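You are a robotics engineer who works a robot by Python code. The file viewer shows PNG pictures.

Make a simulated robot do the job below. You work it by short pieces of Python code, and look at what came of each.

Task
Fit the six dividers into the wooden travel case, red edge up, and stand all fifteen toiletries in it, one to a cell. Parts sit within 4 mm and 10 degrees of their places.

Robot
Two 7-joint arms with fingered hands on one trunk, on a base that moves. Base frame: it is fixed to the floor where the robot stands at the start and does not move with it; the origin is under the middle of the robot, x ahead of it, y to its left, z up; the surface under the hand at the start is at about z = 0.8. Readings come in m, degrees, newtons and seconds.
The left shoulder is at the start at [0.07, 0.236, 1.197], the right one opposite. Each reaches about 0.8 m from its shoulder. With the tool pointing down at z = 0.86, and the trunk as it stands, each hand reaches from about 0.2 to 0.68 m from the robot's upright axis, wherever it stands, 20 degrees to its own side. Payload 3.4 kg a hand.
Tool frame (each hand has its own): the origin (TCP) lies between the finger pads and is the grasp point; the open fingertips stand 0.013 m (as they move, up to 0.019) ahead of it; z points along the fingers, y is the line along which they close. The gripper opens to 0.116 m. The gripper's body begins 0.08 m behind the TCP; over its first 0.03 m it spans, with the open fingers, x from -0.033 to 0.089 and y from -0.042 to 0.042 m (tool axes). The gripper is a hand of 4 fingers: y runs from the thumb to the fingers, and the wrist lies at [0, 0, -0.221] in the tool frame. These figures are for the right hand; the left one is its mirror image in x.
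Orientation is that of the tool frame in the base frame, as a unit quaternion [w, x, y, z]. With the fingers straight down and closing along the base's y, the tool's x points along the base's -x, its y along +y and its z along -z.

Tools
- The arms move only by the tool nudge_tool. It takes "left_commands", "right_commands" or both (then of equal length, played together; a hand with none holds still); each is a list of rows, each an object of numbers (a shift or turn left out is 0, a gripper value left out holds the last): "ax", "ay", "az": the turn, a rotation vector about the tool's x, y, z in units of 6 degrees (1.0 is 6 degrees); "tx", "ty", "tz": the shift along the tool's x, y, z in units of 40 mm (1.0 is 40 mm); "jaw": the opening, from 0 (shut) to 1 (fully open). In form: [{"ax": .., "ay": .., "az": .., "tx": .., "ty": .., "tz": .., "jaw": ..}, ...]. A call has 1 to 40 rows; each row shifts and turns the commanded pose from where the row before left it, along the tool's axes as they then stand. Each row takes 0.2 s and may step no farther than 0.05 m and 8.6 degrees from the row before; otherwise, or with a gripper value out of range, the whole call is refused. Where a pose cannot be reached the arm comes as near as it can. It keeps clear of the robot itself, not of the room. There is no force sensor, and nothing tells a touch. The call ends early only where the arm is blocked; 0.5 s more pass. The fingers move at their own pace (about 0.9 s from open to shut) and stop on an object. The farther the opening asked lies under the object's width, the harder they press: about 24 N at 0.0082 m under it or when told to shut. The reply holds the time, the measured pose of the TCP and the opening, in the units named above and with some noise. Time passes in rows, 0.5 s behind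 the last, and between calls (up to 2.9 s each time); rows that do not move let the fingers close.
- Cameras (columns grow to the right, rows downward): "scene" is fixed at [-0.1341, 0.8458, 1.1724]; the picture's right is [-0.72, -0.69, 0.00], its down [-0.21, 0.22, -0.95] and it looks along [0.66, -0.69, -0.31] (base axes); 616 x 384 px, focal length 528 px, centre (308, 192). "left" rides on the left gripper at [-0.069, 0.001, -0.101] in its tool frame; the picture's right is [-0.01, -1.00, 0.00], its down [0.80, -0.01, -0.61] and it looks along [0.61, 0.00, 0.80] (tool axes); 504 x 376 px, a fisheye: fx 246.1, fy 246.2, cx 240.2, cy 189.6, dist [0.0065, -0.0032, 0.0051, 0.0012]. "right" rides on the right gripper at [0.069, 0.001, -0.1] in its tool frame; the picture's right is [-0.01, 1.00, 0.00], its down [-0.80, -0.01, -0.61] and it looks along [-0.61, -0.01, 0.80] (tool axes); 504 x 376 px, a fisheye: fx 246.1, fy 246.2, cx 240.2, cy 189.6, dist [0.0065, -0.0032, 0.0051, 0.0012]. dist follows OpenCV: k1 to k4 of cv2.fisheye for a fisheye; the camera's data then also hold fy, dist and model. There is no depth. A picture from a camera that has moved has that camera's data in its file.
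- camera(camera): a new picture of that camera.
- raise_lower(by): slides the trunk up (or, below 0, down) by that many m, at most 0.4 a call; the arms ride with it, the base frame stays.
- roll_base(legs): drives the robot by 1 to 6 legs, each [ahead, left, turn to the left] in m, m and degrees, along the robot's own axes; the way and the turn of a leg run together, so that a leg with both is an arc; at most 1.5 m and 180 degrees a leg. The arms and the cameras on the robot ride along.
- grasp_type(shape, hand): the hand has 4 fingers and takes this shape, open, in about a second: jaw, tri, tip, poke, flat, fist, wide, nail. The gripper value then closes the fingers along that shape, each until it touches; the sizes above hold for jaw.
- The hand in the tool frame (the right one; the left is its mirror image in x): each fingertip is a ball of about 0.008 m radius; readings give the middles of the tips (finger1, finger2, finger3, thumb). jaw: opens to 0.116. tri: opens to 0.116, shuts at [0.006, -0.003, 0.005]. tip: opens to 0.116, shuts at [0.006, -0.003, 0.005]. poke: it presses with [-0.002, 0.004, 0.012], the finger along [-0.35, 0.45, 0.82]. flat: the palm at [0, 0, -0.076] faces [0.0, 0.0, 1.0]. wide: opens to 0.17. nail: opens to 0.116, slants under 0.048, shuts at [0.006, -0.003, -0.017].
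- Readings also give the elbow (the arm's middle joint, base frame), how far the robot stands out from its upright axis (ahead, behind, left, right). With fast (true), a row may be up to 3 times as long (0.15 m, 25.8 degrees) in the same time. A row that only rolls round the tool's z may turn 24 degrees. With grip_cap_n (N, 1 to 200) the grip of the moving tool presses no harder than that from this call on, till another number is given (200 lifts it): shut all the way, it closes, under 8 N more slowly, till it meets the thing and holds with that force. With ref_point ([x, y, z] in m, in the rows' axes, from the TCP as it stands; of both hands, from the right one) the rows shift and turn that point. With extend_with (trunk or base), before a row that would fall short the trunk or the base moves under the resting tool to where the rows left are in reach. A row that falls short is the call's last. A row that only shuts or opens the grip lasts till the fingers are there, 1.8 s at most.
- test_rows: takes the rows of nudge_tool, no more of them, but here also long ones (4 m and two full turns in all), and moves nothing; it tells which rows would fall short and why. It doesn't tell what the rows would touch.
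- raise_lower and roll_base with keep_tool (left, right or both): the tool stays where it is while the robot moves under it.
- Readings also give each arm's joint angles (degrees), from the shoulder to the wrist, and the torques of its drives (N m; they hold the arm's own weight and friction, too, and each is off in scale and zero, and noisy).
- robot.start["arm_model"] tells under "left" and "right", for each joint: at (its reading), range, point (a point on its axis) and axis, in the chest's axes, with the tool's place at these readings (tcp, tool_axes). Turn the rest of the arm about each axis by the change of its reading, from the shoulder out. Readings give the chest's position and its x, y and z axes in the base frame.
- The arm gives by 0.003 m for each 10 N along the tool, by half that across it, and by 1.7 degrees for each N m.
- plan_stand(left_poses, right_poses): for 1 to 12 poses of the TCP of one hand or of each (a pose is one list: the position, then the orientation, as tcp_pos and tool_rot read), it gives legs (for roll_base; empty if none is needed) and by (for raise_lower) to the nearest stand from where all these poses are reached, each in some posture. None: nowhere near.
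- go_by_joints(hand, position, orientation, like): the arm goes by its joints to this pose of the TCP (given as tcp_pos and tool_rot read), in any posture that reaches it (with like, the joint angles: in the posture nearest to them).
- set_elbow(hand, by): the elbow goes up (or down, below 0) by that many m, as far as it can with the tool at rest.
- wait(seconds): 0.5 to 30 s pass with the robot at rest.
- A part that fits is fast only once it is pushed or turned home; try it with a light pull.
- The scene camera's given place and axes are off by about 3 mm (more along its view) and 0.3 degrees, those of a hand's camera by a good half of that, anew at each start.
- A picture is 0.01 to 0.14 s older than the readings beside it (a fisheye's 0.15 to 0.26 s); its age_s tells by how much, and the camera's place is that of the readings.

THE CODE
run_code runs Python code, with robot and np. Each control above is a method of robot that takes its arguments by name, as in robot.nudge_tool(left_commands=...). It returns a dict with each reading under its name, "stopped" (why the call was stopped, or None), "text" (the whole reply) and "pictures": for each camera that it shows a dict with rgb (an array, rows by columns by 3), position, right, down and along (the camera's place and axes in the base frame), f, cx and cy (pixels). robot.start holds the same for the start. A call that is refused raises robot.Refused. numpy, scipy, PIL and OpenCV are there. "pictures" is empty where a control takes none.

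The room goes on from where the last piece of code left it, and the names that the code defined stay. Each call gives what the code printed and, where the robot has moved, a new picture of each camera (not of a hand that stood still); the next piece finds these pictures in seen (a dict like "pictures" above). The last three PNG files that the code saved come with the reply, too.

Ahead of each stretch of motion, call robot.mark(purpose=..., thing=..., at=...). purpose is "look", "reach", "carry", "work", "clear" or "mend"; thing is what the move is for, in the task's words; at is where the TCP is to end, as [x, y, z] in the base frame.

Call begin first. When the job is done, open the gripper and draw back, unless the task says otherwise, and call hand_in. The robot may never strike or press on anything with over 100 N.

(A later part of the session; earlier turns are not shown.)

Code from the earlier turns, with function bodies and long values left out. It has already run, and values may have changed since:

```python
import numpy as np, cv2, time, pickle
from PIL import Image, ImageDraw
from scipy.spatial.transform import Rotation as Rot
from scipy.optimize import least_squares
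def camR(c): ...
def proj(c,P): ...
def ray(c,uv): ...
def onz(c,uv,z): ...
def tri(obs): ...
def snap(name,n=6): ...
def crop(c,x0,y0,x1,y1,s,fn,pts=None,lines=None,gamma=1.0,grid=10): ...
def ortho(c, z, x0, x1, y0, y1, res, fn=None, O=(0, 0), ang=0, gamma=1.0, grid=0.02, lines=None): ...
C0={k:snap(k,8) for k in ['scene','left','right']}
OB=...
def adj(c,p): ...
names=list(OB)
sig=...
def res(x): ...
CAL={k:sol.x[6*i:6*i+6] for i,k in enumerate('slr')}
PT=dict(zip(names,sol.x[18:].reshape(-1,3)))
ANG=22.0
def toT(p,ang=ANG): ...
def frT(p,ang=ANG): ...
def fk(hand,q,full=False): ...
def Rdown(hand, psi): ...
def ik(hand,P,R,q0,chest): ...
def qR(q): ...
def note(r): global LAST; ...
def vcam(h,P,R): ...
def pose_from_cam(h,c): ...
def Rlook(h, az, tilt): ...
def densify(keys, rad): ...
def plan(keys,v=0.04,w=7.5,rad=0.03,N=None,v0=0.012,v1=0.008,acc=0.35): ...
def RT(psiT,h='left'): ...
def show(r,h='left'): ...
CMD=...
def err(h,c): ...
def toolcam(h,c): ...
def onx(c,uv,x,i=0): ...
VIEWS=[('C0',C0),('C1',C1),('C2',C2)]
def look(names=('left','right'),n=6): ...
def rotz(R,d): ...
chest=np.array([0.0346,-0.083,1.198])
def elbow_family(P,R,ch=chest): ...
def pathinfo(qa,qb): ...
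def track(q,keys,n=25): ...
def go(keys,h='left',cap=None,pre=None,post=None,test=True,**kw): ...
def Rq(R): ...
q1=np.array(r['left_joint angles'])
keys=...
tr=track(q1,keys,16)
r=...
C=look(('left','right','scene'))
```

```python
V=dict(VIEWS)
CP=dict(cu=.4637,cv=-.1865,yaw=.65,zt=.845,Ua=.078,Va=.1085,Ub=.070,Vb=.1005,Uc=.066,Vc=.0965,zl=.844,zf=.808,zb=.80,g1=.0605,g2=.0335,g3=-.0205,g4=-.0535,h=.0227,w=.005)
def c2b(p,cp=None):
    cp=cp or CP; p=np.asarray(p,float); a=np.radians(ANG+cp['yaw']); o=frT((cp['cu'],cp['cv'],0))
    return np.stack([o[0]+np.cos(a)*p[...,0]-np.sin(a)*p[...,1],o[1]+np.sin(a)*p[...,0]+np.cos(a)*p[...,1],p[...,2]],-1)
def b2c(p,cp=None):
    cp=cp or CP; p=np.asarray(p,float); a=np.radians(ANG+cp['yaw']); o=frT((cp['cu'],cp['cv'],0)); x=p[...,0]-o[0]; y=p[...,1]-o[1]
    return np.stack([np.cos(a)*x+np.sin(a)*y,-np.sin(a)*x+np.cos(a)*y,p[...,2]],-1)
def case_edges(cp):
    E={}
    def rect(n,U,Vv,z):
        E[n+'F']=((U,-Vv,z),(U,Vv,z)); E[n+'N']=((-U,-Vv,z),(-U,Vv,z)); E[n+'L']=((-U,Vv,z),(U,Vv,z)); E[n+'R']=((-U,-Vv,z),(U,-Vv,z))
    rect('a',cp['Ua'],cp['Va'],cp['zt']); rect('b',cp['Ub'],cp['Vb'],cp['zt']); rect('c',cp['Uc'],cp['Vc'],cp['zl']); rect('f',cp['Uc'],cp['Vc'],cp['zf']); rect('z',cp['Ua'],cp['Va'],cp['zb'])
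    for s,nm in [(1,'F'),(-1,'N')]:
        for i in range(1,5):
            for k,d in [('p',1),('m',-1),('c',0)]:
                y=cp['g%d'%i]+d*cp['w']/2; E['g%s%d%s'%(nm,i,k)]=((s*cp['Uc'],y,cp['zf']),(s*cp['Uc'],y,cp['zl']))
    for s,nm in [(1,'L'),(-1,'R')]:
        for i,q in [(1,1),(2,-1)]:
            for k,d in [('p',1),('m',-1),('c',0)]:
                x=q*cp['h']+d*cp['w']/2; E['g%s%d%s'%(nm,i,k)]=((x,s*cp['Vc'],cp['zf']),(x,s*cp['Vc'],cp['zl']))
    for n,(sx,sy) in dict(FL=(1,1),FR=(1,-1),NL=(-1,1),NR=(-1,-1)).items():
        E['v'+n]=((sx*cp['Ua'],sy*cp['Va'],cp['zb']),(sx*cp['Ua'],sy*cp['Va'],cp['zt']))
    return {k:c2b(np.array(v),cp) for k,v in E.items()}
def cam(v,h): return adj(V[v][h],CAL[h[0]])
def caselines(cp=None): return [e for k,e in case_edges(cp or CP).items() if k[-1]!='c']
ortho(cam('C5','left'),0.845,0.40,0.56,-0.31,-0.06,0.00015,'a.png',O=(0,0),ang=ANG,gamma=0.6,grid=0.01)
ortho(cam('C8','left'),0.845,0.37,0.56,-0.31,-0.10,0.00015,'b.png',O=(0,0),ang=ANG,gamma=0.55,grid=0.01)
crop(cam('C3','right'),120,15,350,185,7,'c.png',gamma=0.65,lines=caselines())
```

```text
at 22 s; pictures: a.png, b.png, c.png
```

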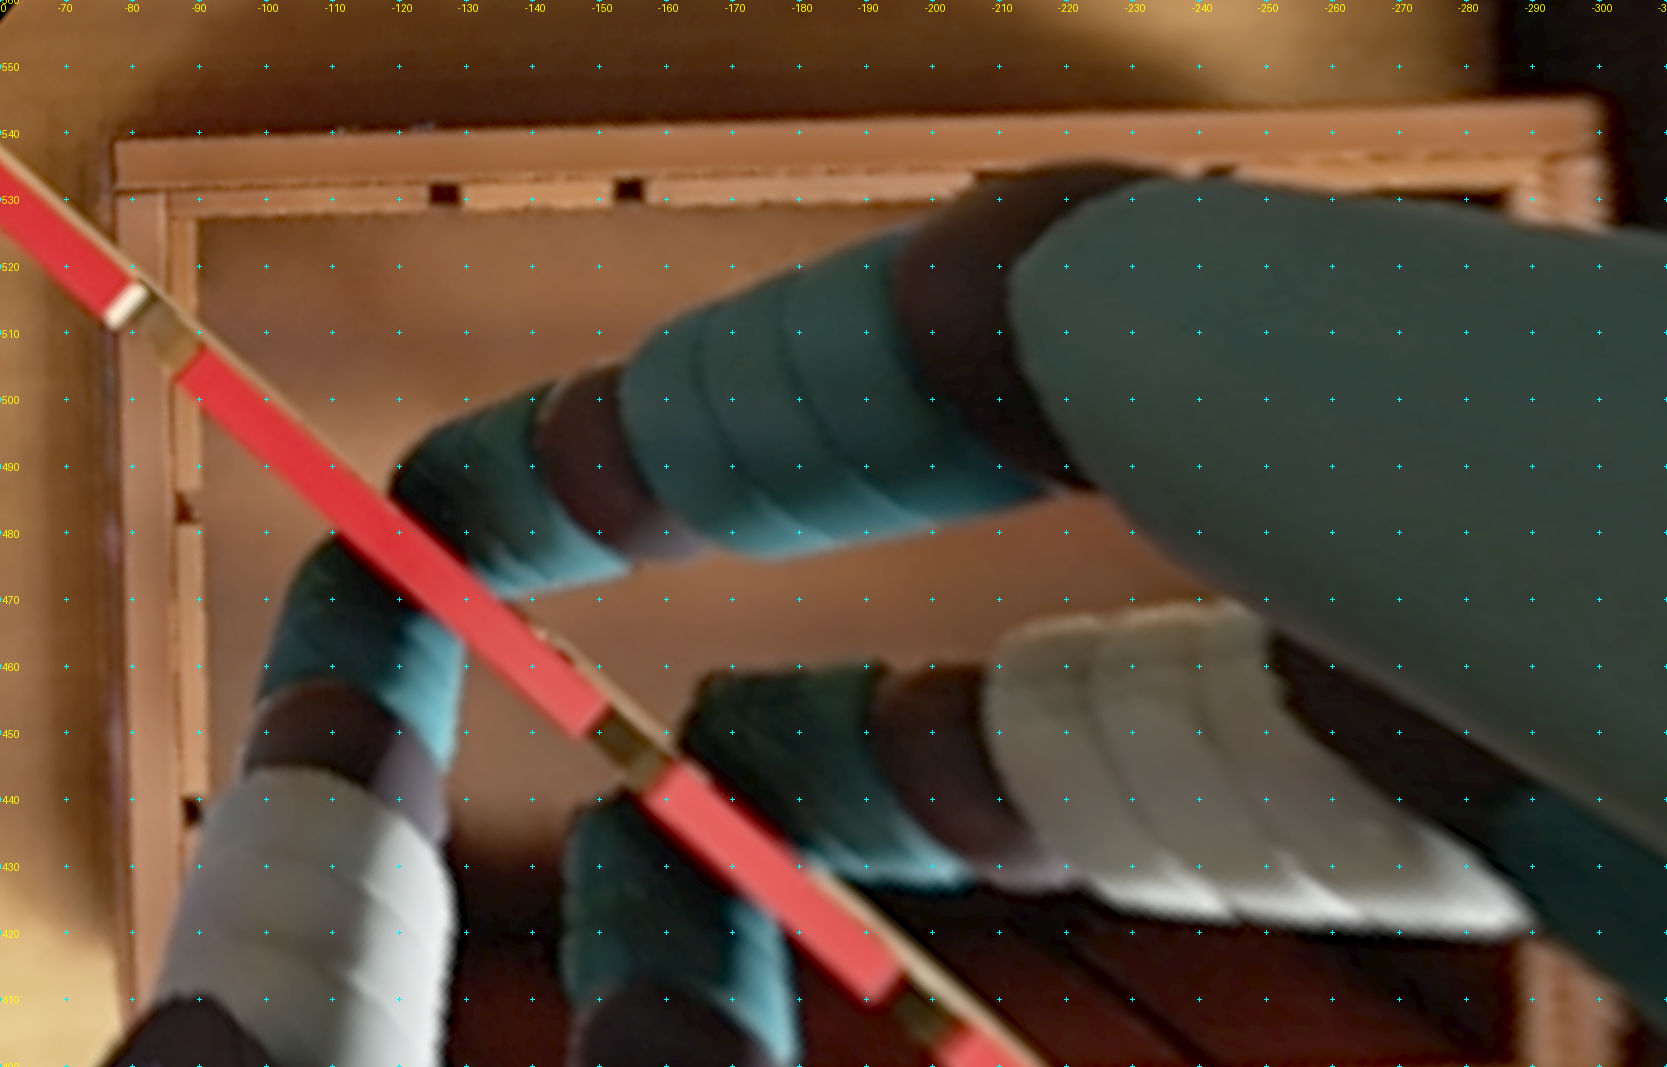

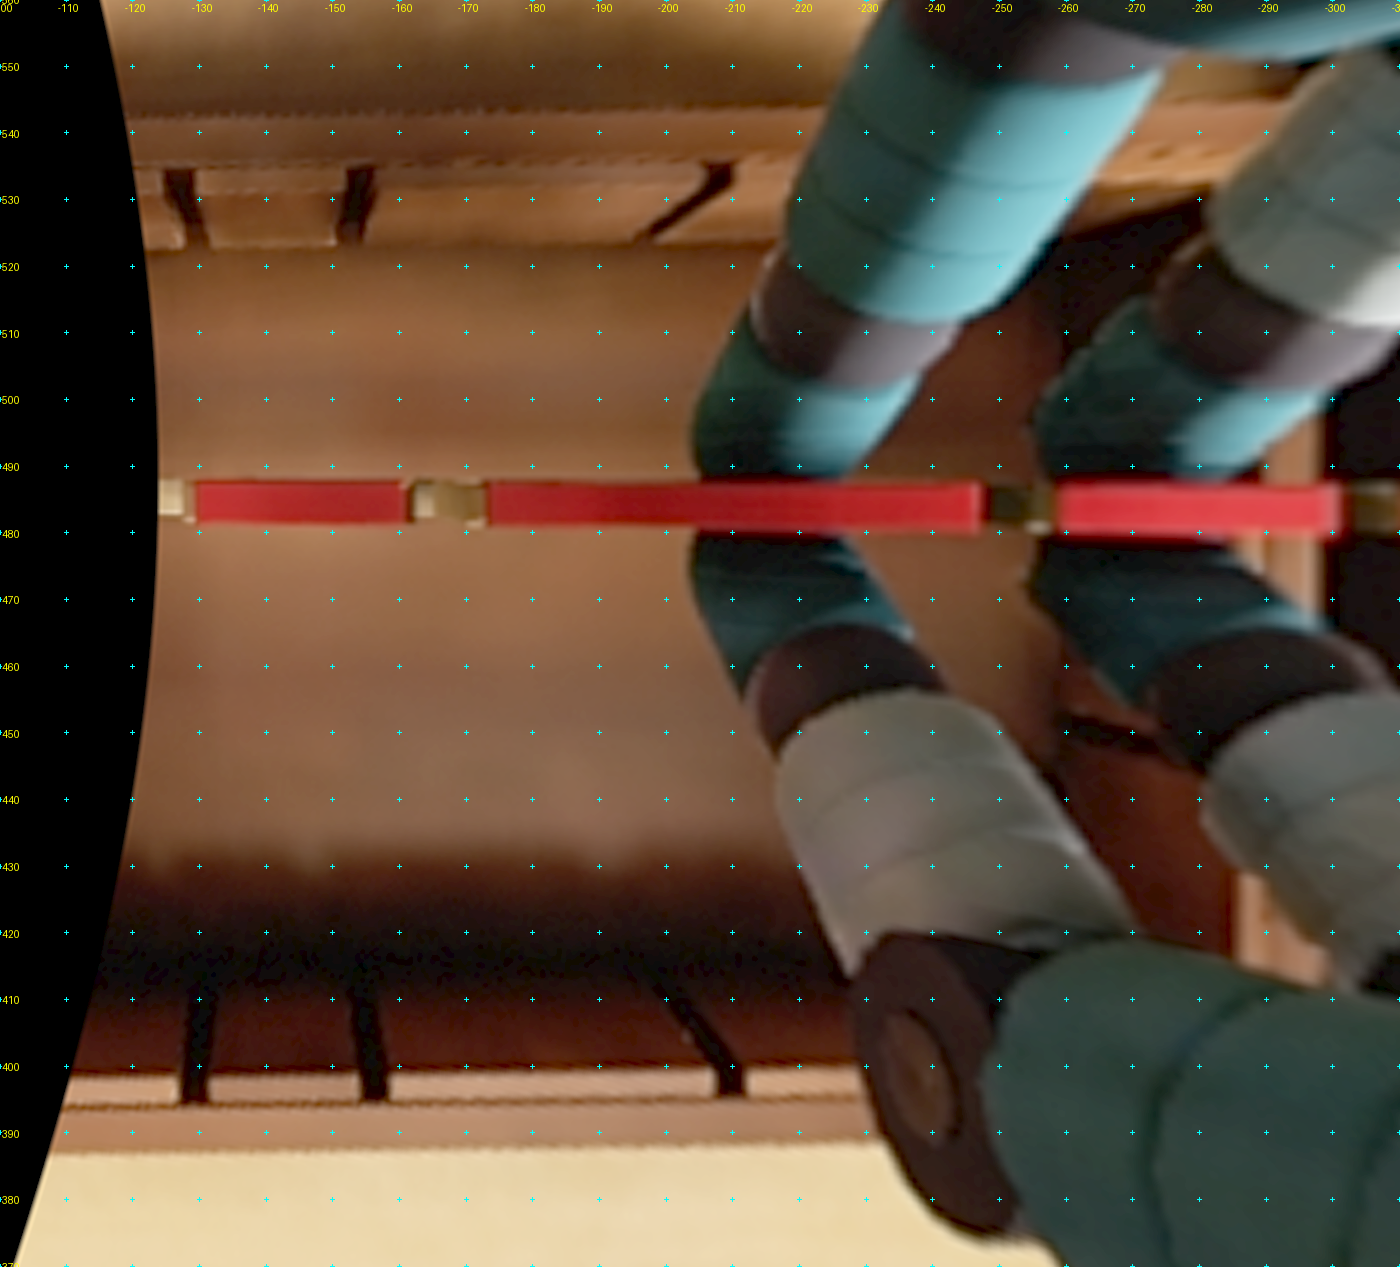

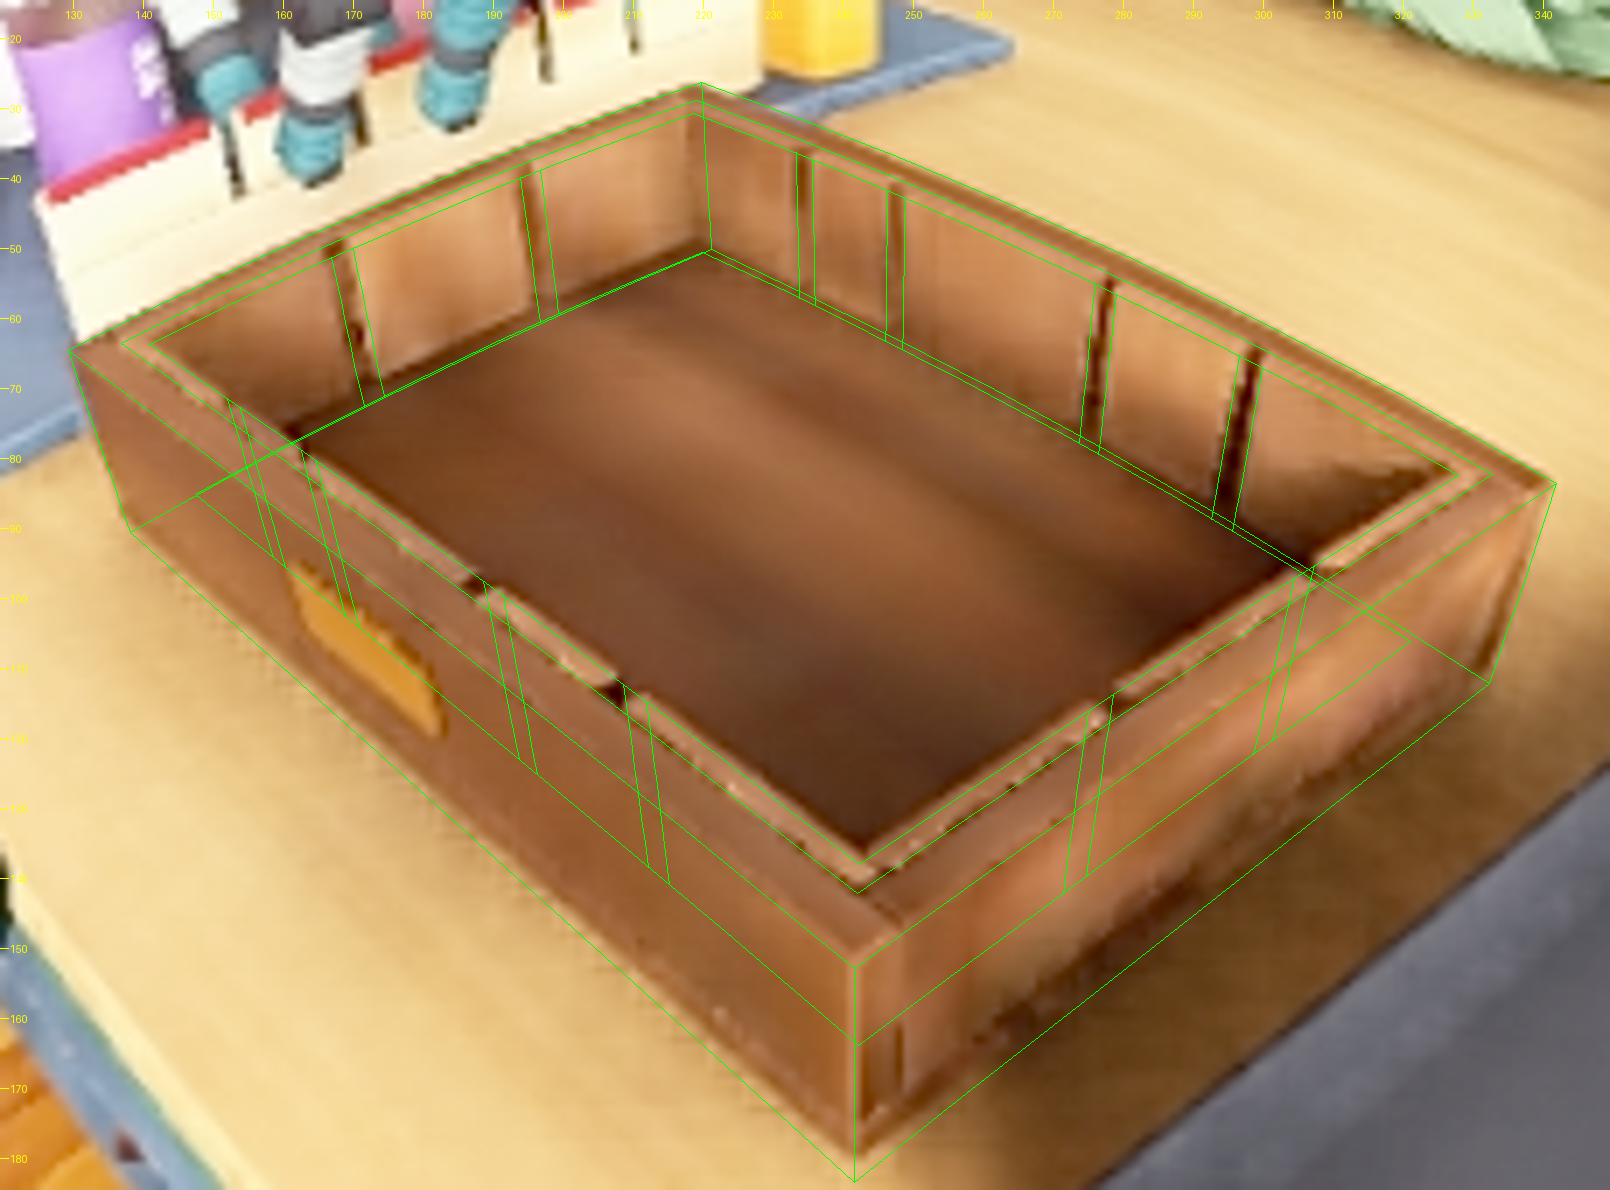

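```python
from scipy.ndimage import map_coordinates, gaussian_filter1d
def finger_pts(op):
    # centres (y,z) of tip, DIP, PIP, base for jaw opening op (m)
    a=np.interp(op,[0,.018,.116],[0,1,2]); tab=np.array([[[.007,.004],[.018,-.011],[.037,-.039],[.028,-.08]],[[.017,.005],[.027,-.011],[.0425,-.040],[.028,-.08]],[[.066,.005],[.063,-.013],[.055,-.046],[.028,-.08]]])
    i=min(int(a),1); return tab[i]+(tab[i+1]-tab[i])*(a-i)
def finger_mask(h,op,extra=0.003):
    tc=toolcam(h,C0[h]); m=np.zeros((376,504),np.uint8); f=finger_pts(op); rad=[.008,.009,.012,.012]
    for sx in (1,-1):
        for sy in (1,-1):
            for i in range(3):
                for t in np.linspace(0,1,12):
                    y,z=f[i]+(f[i+1]-f[i])*t; p=np.array([sx*.019,sy*y,z]); rr=rad[i]+(rad[i+1]-rad[i])*t+extra
                    uv=proj(tc,p); d=np.linalg.norm(p-tc['position']); cv2.circle(m,(int(round(uv[0])),int(round(uv[1]))),int(np.arcsin(min(rr/d,1))*246*1.08),1,-1)
    m[305:]=1
    yy,xx=np.mgrid[:376,:504]; m[np.hypot(xx-240.2,yy-189.6)>272]=1; m[:2]=1; m[:,:2]=1; m[:,-2:]=1
    return m
def measure(c,e,mask=None,w=2.0,step=3.0,kind='edge',t0=0.04,t1=0.96,thr=3.0,pol=0,chan=None):
    a,b=e; n=max(2,int(np.linalg.norm(proj(c,a+(b-a)*t0)-proj(c,a+(b-a)*t1))/step)); out=[]
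    if 'f32' not in c: c['f32']=c['rgb'].astype(np.float32)
    im=c['f32']; H,W=im.shape[:2]; offs=np.arange(-w-1.5,w+1.51,0.25)
    for t in np.linspace(t0,t1,n):
        p=proj(c,a+(b-a)*t); d=proj(c,a+(b-a)*(t+1e-3))-p; d/=np.linalg.norm(d); nn=np.array([-d[1],d[0]])
        if not(3<p[0]<W-4 and 3<p[1]<H-4): continue
        if mask is not None and mask[int(round(p[1])),int(round(p[0]))]: continue
        al=np.linspace(-step/2,step/2,5); X=p[None,None]+offs[:,None,None]*nn+al[None,:,None]*d
        prof=np.stack([map_coordinates(im[...,k],[X[...,1],X[...,0]],order=1,mode='nearest').mean(1) for k in range(3)],1)
        if chan is not None: prof=(prof@np.array(chan))[:,None]
        if kind=='edge':
            g=gaussian_filter1d(prof,2.0,axis=0,order=1,mode='nearest')*4
            s=np.linalg.norm(g,axis=1)/np.sqrt(g.shape[1]) if pol==0 else pol*g.mean(1)
        else:
            s=gaussian_filter1d(prof.mean(1),2.8,order=2,mode='nearest')*16
        ok=np.abs(offs)<=w; i=np.argmax(np.where(ok,s,-1e9))
        if s[i]<thr or s[i]<s[i-1] or s[i]<s[i+1]: continue
        o=offs[i]+0.25*0.5*(s[i-1]-s[i+1])/(s[i-1]-2*s[i]+s[i+1]-1e-9)
        out.append((p+o*nn,s[i]))
    return out
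def camrays(c,uvs):
    R=camR(c); return np.array([R@ray(c,uv) for uv in uvs])
def edge_res(c,e,d):
    R=camR(c); n=R@np.cross(e[0]-c['position'],e[1]-c['position']); n/=np.linalg.norm(n); return d@n*c['f']
_ce=case_edges
def case_edges(cp):
    E=_ce(cp); X={}
    for s,nm in [(1,'F'),(-1,'N')]:
        for i in range(1,5):
            for k,d in [('p',1),('m',-1)]:
                y=cp['g%d'%i]+d*cp['w']/2; X['t%s%d%s'%(nm,i,k)]=((s*cp['Uc'],y,cp['zl']),(s*cp['Ub'],y,cp['zl']))
    for s,nm in [(1,'L'),(-1,'R')]:
        for i,q in [(1,1),(2,-1)]:
            for k,d in [('p',1),('m',-1)]:
                x=q*cp['h']+d*cp['w']/2; X['t%s%d%s'%(nm,i,k)]=((x,s*cp['Vc'],cp['zl']),(x,s*cp['Vb'],cp['zl']))
    E.update({k:c2b(np.array(v),cp) for k,v in X.items()}); return E
# hand-picked groove-mouth centres (ortho views at z=.845 made with the first calibration)
def px(v,h,u,vv,z=.845): return proj(cam(v,h),frT((u/1000,vv/1000,z)))
HP=[]
def add(v,h,lst):
    for n,(u,vv) in lst.items(): HP.append((v,h,n,px(v,h,u,vv)))
add('C5','left',dict(F1=(530.7,-126.6),F2=(531.3,-154.3),L1=(483.6,-87.7),L2=(438.3,-88.8),aFL=(538.8,-77.2),aFR=(545.3,-300),cFL=(527.0,-89.8)))
add('C8','left',dict(F1=(533.0,-127),F2=(533.2,-154.1),F3=(533.9,-208.2),N1=(396.8,-129.3),N2=(397.2,-156.2),N3=(397.8,-209.9)))
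add('C1','right',dict(N1=(396.2,-124.9),N2=(396.6,-152.2),N3=(397.5,-205.6),N4=(398,-239),R1=(488.8,-283.3),R2=(442.7,-283.8),F1=(532,-123.7),F2=(532.3,-150.8),F3=(533,-203.6),F4=(533.5,-237.4),cNR=(401,-282)))
add('C0','right',dict(N1=(394.8,-127.4),N2=(395.2,-154.5),N3=(395.6,-207.7),N4=(396,-241),R1=(487,-285.5),R2=(441.5,-285.3),cNR=(398.7,-283.5)))
for n,uv in dict(N3=(187.3,98.3),N4=(207.3,112.8),R2=(278.2,114.8),R1=(306.6,95.5),cNR=(242,135.3),aNR=(241.5,150.3),aFR=(340.3,83.3),aFL=(218,26.5),aNL=(129.3,64.3),zNR=(241.3,179.5),fFL=(218.3,48.8)).items(): HP.append(('C3','right',n,np.array(uv)))
for n,uv in dict(aFL=(319.5,193.3),aNL=(397.5,202.5),aNR=(418.5,172),aFR=(352.5,165.7),zNL=(396.5,223)).items(): HP.append(('C0','scene',n,np.array(uv)))
def case_pt(n,cp):
    if len(n)==2:
        i=int(n[1])
        if n[0] in 'FN': p=((1 if n[0]=='F' else -1)*(cp['Uc']+cp['Ub'])/2,cp['g%d'%i],cp['zl'])
        else: p=((1 if i==1 else -1)*cp['h'],(1 if n[0]=='L' else -1)*(cp['Vc']+cp['Vb'])/2,cp['zl'])
    else:
        sx=1 if n[1]=='F' else -1; sy=1 if n[2]=='L' else -1
        U,Vv,z={'a':('Ua','Va','zt'),'c':('Uc','Vc','zl'),'z':('Ua','Va','zb'),'f':('Uc','Vc','zf')}[n[0]]; p=(sx*cp[U],sy*cp[Vv],cp[z])
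    return c2b(np.array(p),cp)
CAL0={k:v.copy() for k,v in CAL.items()}
hv=sorted(set((v,h) for v,h,_,_ in HP if h!='scene')|{('C0','left')}); keysC=list(CP)
sigv=np.array([.0007]*3+[np.radians(.06)]*3)
def unpack(x):
    cal={k:x[6*i:6*i+6] for i,k in enumerate('slr')}; cp=dict(zip(keysC,x[18:18+len(keysC)])); o=18+len(keysC)
    dv={k:x[o+6*i:o+6*i+6] for i,k in enumerate(hv)}; o+=6*len(hv); return cal,cp,dv,x[o:].reshape(-1,3)
def getc(v,h,cal,dv): return adj(V[v][h],cal[h[0]]+dv.get((v,h),0))
CP0=dict(CP)
def res2(x):
    cal,cp,dv,P=unpack(x); out=[]; cc={k:getc(*k,cal,dv) for k in hv+[('C0','scene')]}
    for v,h,n,uv in HP: out+=list((proj(cc[v,h],case_pt(n,cp))-uv)/(0.7 if n[0] in 'azf' else 0.35))
    for n,p in zip(names,P):
        for k,v in OB[n].items(): out+=list((proj(cc['C0',{'s':'scene','l':'left','r':'right'}[k]],p)-v)/0.5)
    for k in 'slr': out+=list(cal[k]/sig[k])
    for k in hv: out+=list(dv[k]/sigv/(np.array([3,3,2,2,2,2]) if k[0] in('C0','C1') else 1))
    out+=[(cp['Ub']-cp['Uc']-.004)/.0001,(cp['Vb']-cp['Vc']-.004)/.0001,(cp['w']-.0046)/.0001,(cp['zt']-cp['zl'])/.0005,(cp['Ua']-cp['Ub']-cp['Va']+cp['Vb'])/.0003]
    return np.array(out)
x0=np.r_[CAL['s'],CAL['l'],CAL['r'],[CP[k] for k in keysC],np.zeros(6*len(hv)),np.array([PT[n] for n in names]).ravel()]
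xs=np.ones_like(x0)*1e-3; xs[18+keysC.index('yaw')]=.1
s2=least_squares(res2,x0,loss='soft_l1',x_scale=xs,max_nfev=25)
cal,cp,dv,Pp=unpack(s2.x)
for k in cal: print(k,cal[k][:3]*1000,np.degrees(cal[k][3:]))
print({k:round(v*1000,2) for k,v in cp.items()})
for k in dv: print(k,dv[k][:3]*1000,np.degrees(dv[k][3:]))
for v,h,n,uv in HP: print(v,h[0],n,(proj(getc(v,h,cal,dv),case_pt(n,cp))-uv).round(1),end='; ')
```

```text
s [-1.5541  2.324   0.9983] [-0.3744 -0.1952  0.0066]
l [-0.0101 -0.8717 -1.8724] [ 0.0338 -0.0433  0.0633]
r [ 0.785  -0.1647  1.3612] [ 0.0357  0.1255 -0.0286]
{'cu': np.float64(464.34), 'cv': np.float64(-185.3), 'yaw': np.float64(853.29), 'zt': np.float64(845.25), 'Ua': np.float64(76.92), 'Va': np.float64(108.37), 'Ub': np.float64(69.61), 'Vb': np.float64(100.96), 'Uc': np.float64(65.57), 'Vc': np.float64(96.93), 'zl': np.float64(845.32), 'zf': np.float64(811.21), 'zb': np.float64(804.34), 'g1': np.float64(59.9), 'g2': np.float64(32.99), 'g3': np.float64(-20.38), 'g4': np.float64(-53.57), 'h': np.float64(22.49), 'w': np.float64(4.6)}
('C0', 'left') [-0.0568  2.4838 -0.4308] [-0.0202  0.0761 -0.023 ]
('C0', 'right') [ 0.5636  1.0178 -0.2481] [-0.0402  0.0147 -0.0084]
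('C1', 'right') [-1.744   0.2185  0.1089] [-0.0052  0.0024 -0.0618]
('C3', 'right') [ 0.1842 -0.1493  0.1025] [0.0144 0.0053 0.0136]
('C5', 'left') [ 0.4618 -0.0547  0.8786] [-0.0015 -0.0206  0.0534]
('C8', 'left') [-0.4531 -0.2336 -0.8151] [ 0.0096 -0.0004 -0.0328]
C5 l F1 [-0.2  0.5]; C5 l F2 [-0.6  0.2]; C5 l L1 [ 0.6 -0.1]; C5 l L2 [-0.1 -0.1]; C5 l aFL [0.5 0.1]; C5 l aFR [-2.4  0.3]; C5 l cFL [ 0.2 -1.3]; C8 l F1 [-0.3 -0. ]; C8 l F2 [0.1 0.1]; C8 l F3 [ 0.3 -0.2]; C8 l N1 [-0.1 -0.2]; C8 l N2 [-0.1  0.1]; C8 l N3 [0.1 0.1]; C1 r N1 [-0.2  0.2]; C1 r N2 [0.  0.1]; C1 r N3 [-0.1 -0. ]; C1 r N4 [-0.  -0.1]; C1 r R1 [ 0. -0.]; C1 r R2 [0.3 0.6]; C1 r F1 [ 0.1 -0.1]; C1 r F2 [ 0.2 -0.1]; C1 r F3 [-0.2  0. ]; C1 r F4 [ 0.1 -0.1]; C1 r cNR [-0.4 -0.2]; C0 r N1 [-0.1 -0.2]; C0 r N2 [ 0.  -0.2]; C0 r N3 [0. 0.]; C0 r N4 [0.1 0. ]; C0 r R1 [ 0.2 -0.2]; C0 r R2 [-0.1  0.2]; C0 r cNR [-0.3  0.2]; C3 r N3 [ 0.1 -0.5]; C3 r N4 [ 0.5 -0. ]; C3 r R2 [-0.3 -0.5]; C3 r R1 [0.  0.2]; C3 r cNR [-0.1  0.8]; C3 r aNR [-0.2  0.6]; C3 r aFR [-0.1 -0.3]; C3 r aFL [ 0.2 -0.1]; C3 r aNL [-0.2 -0.1]; C3 r zNR [ 0.1 -0.1]; C3 r fFL [ 0.1 -0. ]; C0 s aFL [-0.3 -0.2]; C0 s aNL [0. 0.]; C0 s aNR [-0.2 -0. ]; C0 s aFR [-1.1 -0.3]; C0 s zNL [-0.1  0.1];
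at 22 s; pictures: none, as the robot has not moved
```

```python
CAL=cal; CP={k:float(v) for k,v in cp.items()}; DV=dv; PT=dict(zip(names,Pp))
def cam(v,h): return adj(dict(VIEWS)[v][h],CAL[h[0]]+DV.get((v,h),0))
for n in ['A0','A1','A2','A5','B0','B1','B2','B3','B4','S1a','S1b','S2a','S2b','S3a','S3b','S4a','S4b','mat0','mat1']: print(n,np.round(toT(PT[n])*1000,1))
crop(cam('C8','right'),280,30,345,115,14,'a.png',gamma=0.9,grid=5)
crop(cam('C8','right'),175,0,240,65,14,'b.png',gamma=0.9,grid=5)
def redrows(c,col0,col1,r0,r1):
    im=c['rgb'].astype(float); red=im[...,0]-1.0*(im[...,1]+im[...,2])/2*1.0; ch=(im[...,0]-im[...,1])/(im[...,0]+im[...,1]+20)
    return ch
c=cam('C8','left'); im=c['rgb'].astype(float)
print(np.c_[np.arange(0,285),im[:285,235:238].mean(1)].astype(int)[[*range(4,13),*range(56,84),*range(176,196),*range(225,241),*range(272,281)]].tolist())
for row in [20,45,95,120,170,220,250,270]: print(row,im[row,228:245,1].astype(int),im[row,228:245,0].astype(int))
```

```text
A0 [407.8 -12.3 854.1]
A1 [452.8 -13.5 853.9]
A2 [486.  -14.3 853.6]
A5 [606.  -16.5 852.2]
B0 [410.6 215.3 853.8]
B1 [449.7 215.8 853.5]
B2 [476.8 216.2 853.3]
B3 [530.4 216.6 853. ]
B4 [563.4 216.9 852.7]
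S1a [391.5 379.7 853.7]
S1b [391.3 243.2 854.4]
S2a [441.1 380.2 854.9]
S2b [441.7 242.6 853. ]
S3a [490.9 380.3 854.1]
S3b [491.6 242.3 851.9]
S4a [540.1 380.2 854.6]
S4b [541.8 242.  852. ]
mat0 [362.8 -32.9 808.8]
mat1 [361.5 402.6 811.1]
[[4, 182, 143, 93], [5, 160, 117, 73], [6, 119, 73, 35], [7, 121, 66, 35], [8, 123, 50, 27], [9, 123, 22, 9], [10, 143, 18, 13], [11, 151, 14, 13], [12, 153, 14, 13], [56, 117, 9, 8], [57, 118, 10, 8], [58, 118, 11, 9], [59, 113, 17, 13], [60, 82, 12, 3], [61, 51, 7, 0], [62, 64, 33, 11], [63, 111, 79, 49], [64, 130, 95, 60], [65, 130, 94, 58], [66, 128, 92, 55], [67, 106, 69, 33], [68, 95, 57, 22], [69, 91, 54, 20], [70, 88, 52, 19], [71, 82, 48, 16], [72, 78, 45, 15], [73, 76, 43, 15], [74, 73, 40, 13], [75, 71, 38, 10], [76, 73, 39, 11], [77, 75, 40, 12], [78, 80, 39, 14], [79, 77, 22, 6], [80, 85, 10, 1], [81, 104, 12, 8], [82, 111, 10, 8], [83, 113, 8, 7], [176, 157, 9, 10], [177, 160, 14, 14], [178, 153, 27, 26], [179, 91, 8, 5], [180, 37, 0, 0], [181, 16, 3, 0], [182, 12, 7, 2], [183, 11, 7, 2], [184, 11, 7, 1], [185, 12, 7, 1], [186, 16, 8, 0], [187, 23, 14, 2], [188, 32, 21, 6], [189, 37, 22, 6], [190, 46, 19, 3], [191, 76, 16, 4], [192, 120, 15, 11], [193, 154, 15, 15], [194, 171, 14, 17], [195, 174, 13, 16], [225, 204, 26, 28], [226, 200, 28, 30], [227, 193, 39, 41], [228, 159, 43, 43], [229, 76, 10, 6], [230, 31, 2, 0], [231, 22, 9, 1], [232, 22, 11, 2], [233, 26, 13, 3], [234, 33, 18, 4], [235, 45, 21, 5], [236, 71, 24, 8], [237, 116, 26, 15], [238, 167, 30, 24], [239, 204, 34, 34], [240, 213, 32, 34], [272, 216, 37, 40], [273, 216, 38, 40], [274, 213, 39, 42], [275, 202, 43, 47], [276, 172, 50, 54], [277, 122, 49, 54], [278, 72, 41, 47], [279, 54, 45, 50], [280, 50, 47, 53]]
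20 [66 63 45 23 14 13 13 13 14 14 14 16 20 12 33 54 58] [128 138 144 145 146 147 146 146 146 147 147 144 135 103 101 110 110]
45 [69 62 38 13  8  8  9  8  8  9 10 10 12 13 41 63 63] [130 136 129 118 117 117 116 115 116 116 117 115 106  88 100 116 115]
95 [54 52 40 22  9  7  7  7  6  6  6  8  7 10 32 52 51] [107 114 117 114 110 110 110 110 108 107 106 102  89  76  84 100  99]
120 [50 51 46 25  6  2  2  3  2  2  2  4  6 17 34 45 42] [100 102 104  95  86  86  88  89  88  86  86  83  75  71  79  88  85]
170 [30 28 23 24 20 16 11 10  9  9 11 13 10 18 20 16 15] [ 66  67  74  98 124 142 146 147 146 147 147 139 111  85  60  42  37]
220 [47 44 41 37 42 40 30 27 26 26 28 32 25 27 33 38 38] [ 94  96  99 113 151 185 198 204 205 204 202 190 149 110  86  76  71]
250 [55 55 55 53 45 46 50 37 33 32 35 39 34 41 49 54 55] [ 57  56  56  59  74 124 185 209 218 219 215 196 147 102  72  60  58]
270 [51 53 54 52 46 47 58 41 34 33 36 41 33 41 52 55 57] [ 54  55  56  58  71 118 186 209 218 220 215 192 136  93  70  61  60]
at 22 s; pictures: a.png, b.png
```

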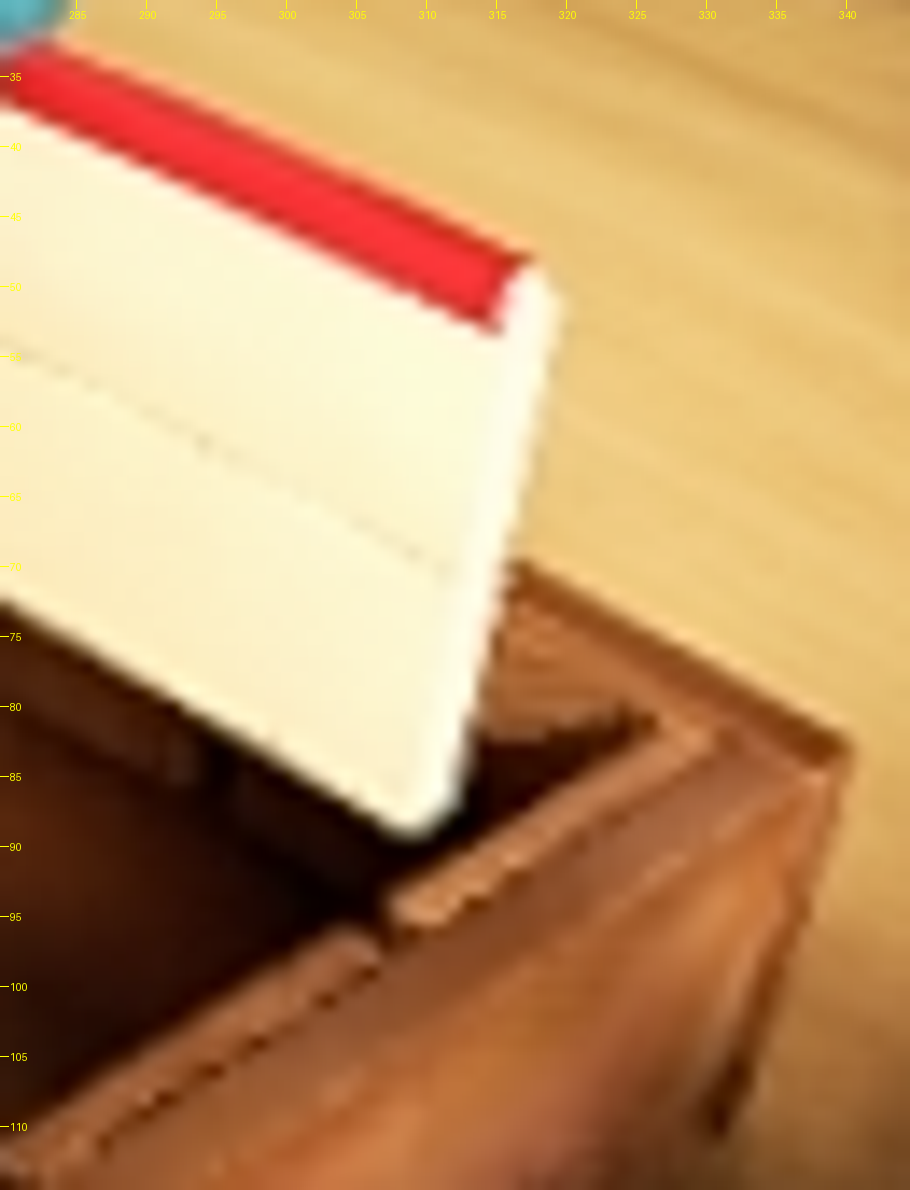

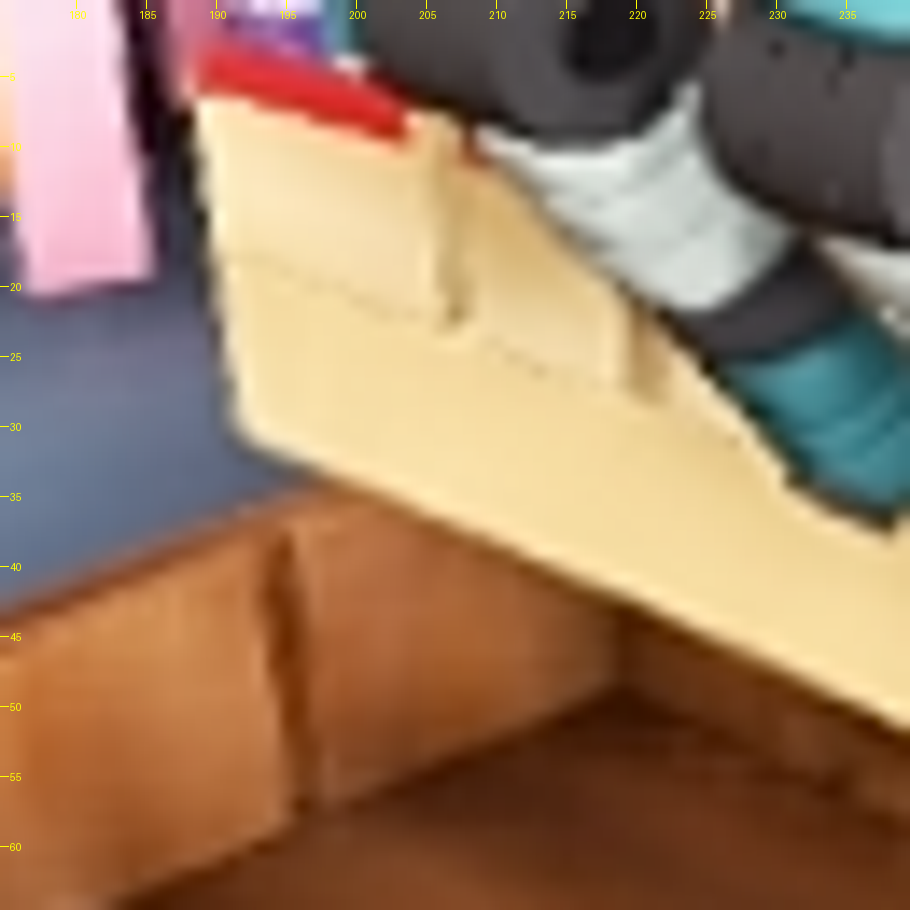

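```python
def poseM(p):  # x,y,z, rx,ry,rz(deg) in the case frame; divider: x along, z up, origin at the middle of its top edge
    return Rot.from_euler('xyz',p[3:6],degrees=True).as_matrix(),np.array(p[:3])
def d2b(p,pts):
    R,t=poseM(p); return c2b(np.asarray(pts,float)@R.T+t)
DL=dict(L=.1995,H=.0425,t=.004,gw=.0034,ins=.0008,hr=.0025)
DS=dict(L=.1375,H=.0425,t=.004,gw=0,ins=.0008,hr=.0025)
def div_edges(D,p):
    L,H,t=D['L']/2,D['H'],D['t']/2; E={}
    for s,n in [(1,'p'),(-1,'m')]:
        E['top'+n]=((-L,s*t,0),(L,s*t,0)); E['bot'+n]=((-L,s*t,-H),(L,s*t,-H)); E['red'+n]=((-L,s*t,-D['hr']),(L,s*t,-D['hr']))
        for q,m in [(1,'P'),(-1,'M')]: E['v'+m+n]=((q*L,s*t,-H),(q*L,s*t,0))
    for q,m in [(1,'P'),(-1,'M')]:
        E['e'+m]=((q*(L-D['ins']),-t,0),(q*(L-D['ins']),t,0)); E['b'+m]=((q*L,-t,-H),(q*L,t,-H))
    if D['gw']:
        for i in range(1,5):
            for s,n in [(1,'p'),(-1,'m')]: x=CP['g%d'%i]+s*D['gw']; E['n%d%s'%(i,n)]=((x,-t,0),(x,t,0))
    else:
        for i,x in [(1,CP['h']),(2,-CP['h'])]:
            for s,n in [(1,'p'),(-1,'m')]: E['k%d%s'%(i,n)]=((x,s*t,-H),(x,s*t,-H/2))
    return {k:d2b(p,v) for k,v in E.items()}
def hullmask(c,pts,grow=3):
    m=np.zeros(c['rgb'].shape[:2],np.uint8); uv=proj(c,pts); cv2.fillConvexPoly(m,cv2.convexHull(np.round(uv).astype(np.int32)),1)
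    return cv2.dilate(m,np.ones((2*grow+1,2*grow+1),np.uint8))
def divmask(c,D,p,grow=3):
    m=0; xs=np.linspace(-D['L']/2,D['L']/2,9)
    for a,b in zip(xs[:-1],xs[1:]): m=m|hullmask(c,d2b(p,[(x,y,z) for x in(a,b) for y in(-.002,.002) for z in(0,-D['H'])]),grow)
    return m
def handmask(c,P,R,op,extra=0.003):
    m=np.zeros(c['rgb'].shape[:2],np.uint8); f=finger_pts(op); rad=[.008,.009,.012,.012]
    for sx in (1,-1):
        for sy in (1,-1):
            for i in range(3):
                for t in np.linspace(0,1,8):
                    y,z=f[i]+(f[i+1]-f[i])*t; p=P+R@np.array([sx*.019,sy*y,z]); rr=rad[i]+(rad[i+1]-rad[i])*t+extra
                    uv=proj(c,p); cv2.circle(m,(int(round(uv[0])),int(round(uv[1]))),int(rr/np.linalg.norm(p-c['position'])*c['f']*1.1),1,-1)
    return m
def case_spec(c):
    q=b2c(c['position']); sp=[]
    for n,ax,s,lim in [('F',0,1,'Uc'),('N',0,-1,'Uc'),('L',1,1,'Vc'),('R',1,-1,'Vc')]:
        behind=s*q[ax]>CP[lim]          # camera is outside this wall: the liner edge hides the inside
        sp.append(('c'+n,dict(thr=5),1.0 if behind else 0.5))
        if s*q[ax]<CP[lim]+.012: sp.append(('a'+n,dict(thr=5),0.6))
        for i in range(1,5 if ax==0 else 3):
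            for k in 'pm': sp.append(('t%s%d%s'%(n,i,k),dict(thr=7,t0=.3,t1=.7,step=1.5,w=1.5,pol=9),1.5))
    return sp
def get_meas(c,E,spec,mask,w=None):
    out=[]
    for n,kw,wt in spec:
        kw=dict(kw)
        if w is not None: kw['w']=w if kw.get('pol')!=9 else min(w,2.5)
        if kw.get('pol')==9:   # groove side: brightness rises away from the groove's middle
            o=E[n[:-1]+('m' if n[-1]=='p' else 'p')].mean(0); e=E[n]; d=proj(c,e[1])-proj(c,e[0]); nn=np.array([-d[1],d[0]])
            kw['pol']=1 if nn@(proj(c,e.mean(0))-proj(c,o))>0 else -1
        ms=measure(c,E[n],mask,**kw)
        if ms: out.append((n,np.array([m[0] for m in ms]),wt))
    return out
RED=(1,-1.0,-0.3)
def fit(Cv,D,p0,op=0.0,rspec=None,lspec=None,its=(3.0,2.0,1.5),placed=(),verbose=True,free=(),dl0=None,sp=(.003,.003,.002,2,1,1)):
    cl0=adj(Cv['left'],CAL['l']); cr0=adj(Cv['right'],CAL['r']); D=dict(D)
    x=np.r_[np.zeros(6) if dl0 is None else dl0,np.zeros(6),p0,[D[k] for k in free]]; Pt,Rt=pose_from_cam('left',Cv['left']); EC=case_edges(CP)
    for w in its:
        cl=adj(cl0,x[:6]); cr=adj(cr0,x[6:12]); p=x[12:18]; D.update(zip(free,x[18:])); ED=div_edges(D,p)
        ml=finger_mask('left',op); mr=finger_mask('right',.116)|handmask(cr,Pt,Rt,op)
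        mlc=ml|divmask(cl,D,p); mrc=mr|divmask(cr,D,p)
        for DD,pp in placed: mlc=mlc|divmask(cl,DD,pp,2); mrc=mrc|divmask(cr,DD,pp,2)
        ml2=np.zeros_like(ml); ml2[305:]=1
        M=[('l','c',m) for m in get_meas(cl,EC,case_spec(cl),mlc,w)]+[('r','c',m) for m in get_meas(cr,EC,case_spec(cr),mrc,w)]
        M+=[('l','d',m) for m in get_meas(cl,ED,lspec,ml2,w)]+[('r','d',m) for m in get_meas(cr,ED,rspec,mr,w)]
        M=[(h,k,n,uv,wt,camrays(cl if h=='l' else cr,uv)) for h,k,(n,uv,wt) in M]
        def f(x,det=False):
            cs_={'l':adj(cl0,x[:6]),'r':adj(cr0,x[6:12])}; D.update(zip(free,x[18:])); ED=div_edges(D,x[12:18]); out=[]
            for h,k,n,uv,wt,d in M:
                e=edge_res(cs_[h],(EC if k=='c' else ED)[n],d); out.append(e if det else e/0.4*wt/np.sqrt(max(1,len(e)/8)))
            if det: return out
            return np.concatenate(out+[x[:6]/sigv/1.3,x[6:12]/sigv,(x[12:18]-p0)/np.array(sp)])
        s=least_squares(f,x,loss='soft_l1',x_scale=np.r_[[1e-3]*15,[.3]*3,[1e-3]*len(free)],max_nfev=15); x=s.x
    det=f(x,True); cov=np.linalg.inv(s.jac.T@s.jac); sd=np.sqrt(np.diag(cov))
    if verbose:
        print('dl',(x[:3]*1000).round(2),np.degrees(x[3:6]).round(2),'dr',(x[6:9]*1000).round(2),np.degrees(x[9:12]).round(2),{k:round(D[k]*1000,2) for k in free})
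        print('div mm',(x[12:15]*1000).round(2),'deg',x[15:18].round(2),'sd',(sd[12:15]*1000).round(2),sd[15:18].round(2))
        if verbose>1: print(' '.join('%s:%s(%d)%.1f'%(m[0],m[2],len(e),np.median(e)) for m,e in zip(M,det)))
        for q in (1,-1): print('  bottom end %+d'%q,(b2c(d2b(x[12:18],(q*D['L']/2,0,-D['H'])))*1000).round(2))
    return dict(p=x[12:18],cl=adj(cl0,x[:6]),cr=adj(cr0,x[6:12]),D=dict(D),M=M,x=x)
def overlay(F,h,box,s,fn,gamma=.7,lines=True):
    c=F['c'+h]; L=[e for k,e in div_edges(F['D'],F['p']).items()]+[e for k,e in case_edges(CP).items() if k[0] in 'ct' and k[1] in 'FNLR']
    I=crop(c,*box,s,fn,gamma=gamma,lines=L if lines else None); Dr=ImageDraw.Draw(I)
    for m in F['M']:
        if m[0]==h:
            for uv in m[3]:
                X,Y=(uv[0]-box[0]+.5)*s-.5,(uv[1]-box[1]+.5)*s-.5; Dr.ellipse([X-1.5,Y-1.5,X+1.5,Y+1.5],fill=(0,128,255))
    I.save(fn)
LSL=[('topp',dict(chan=RED,pol=0,thr=8),1),('topm',dict(chan=RED,pol=0,thr=8),1)]+[('n%d%s'%(i,k),dict(chan=RED,thr=8,t0=.3,t1=.7,step=1.5),1.5) for i in range(1,5) for k in 'pm']+[(n,dict(chan=RED,thr=8,t0=.3,t1=.7,step=1.5),1) for n in('eP','eM')]
RSL=[('botp',dict(thr=8),1),('vPp',dict(thr=8,t0=.15,t1=.85),1),('vMm',dict(thr=6,t0=.15,t1=.85),1),('redp',dict(chan=(0,1,0),thr=15),.7),('topm',dict(chan=(0,1,0),thr=15),.7)]
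V=dict(VIEWS)
F=fit(V['C8'],DL,np.array([.0215,-.0045,.900,0,0,89.5]),rspec=RSL,lspec=LSL,its=(4,3,2,1.5),free=('L','H','gw','ins','hr','t'),verbose=2)
overlay(F,'l',(60,0,420,300),4,'a.png'); overlay(F,'r',(120,0,350,170),7,'b.png')
```

```text
dl [-0.25 -0.21 -0.52] [ 0.02 -0.02  0.  ] dr [-0.02 -0.06 -0.19] [-0.01 -0.04  0.03] {'L': np.float64(198.16), 'H': np.float64(45.43), 'gw': np.float64(3.73), 'ins': np.float64(-1.94), 'hr': np.float64(4.94), 't': np.float64(2.22)}
div mm [ 20.31  -2.65 902.02] deg [-2.46 -0.88 90.42] sd [0.16 0.12 0.21] [0.74 0.13 0.09]
l:cF(23)0.5 l:aF(36)0.1 l:tF1p(2)-0.2 l:tF1m(2)0.5 l:tF2p(2)0.2 l:tF2m(1)-0.0 l:tF3p(2)-0.3 l:cN(42)-0.3 l:aN(46)-0.2 l:tN1p(2)0.0 l:tN1m(2)-0.2 l:tN2p(2)0.0 l:tN2m(2)-0.3 l:tN3p(2)0.8 l:tN3m(2)0.1 r:cF(1)-0.2 r:aF(5)0.2 r:cN(38)-0.1 r:tN1p(2)-0.3 r:tN1m(1)-0.2 r:tN2p(2)-0.2 r:tN2m(2)0.0 r:tN3p(2)-0.2 r:tN3m(2)0.2 r:tN4p(2)-0.0 r:tN4m(2)0.1 r:cL(14)-1.0 r:aL(20)-0.0 r:tL1p(2)0.1 r:tL1m(2)0.1 r:tL2p(2)0.0 r:tL2m(2)-0.6 r:cR(25)-0.1 r:tR1p(2)0.1 r:tR1m(2)-0.1 r:tR2p(2)-0.0 r:tR2m(2)-0.1 l:topp(33)0.1 l:topm(38)-0.3 l:n1m(2)-0.2 l:n2p(2)0.1 l:n2m(2)0.2 l:n3p(2)-0.1 l:n3m(2)0.2 l:n4p(2)-0.0 l:n4m(2)-0.2 l:eM(1)-0.0 r:botp(40)0.1 r:vPp(6)0.1 r:vMm(9)0.0 r:redp(14)0.0 r:topm(10)0.1
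  bottom end +1 [ 21.54  97.13 858.16]
  bottom end -1 [  22.98 -101.    855.11]
at 22 s; pictures: a.png, b.png
```

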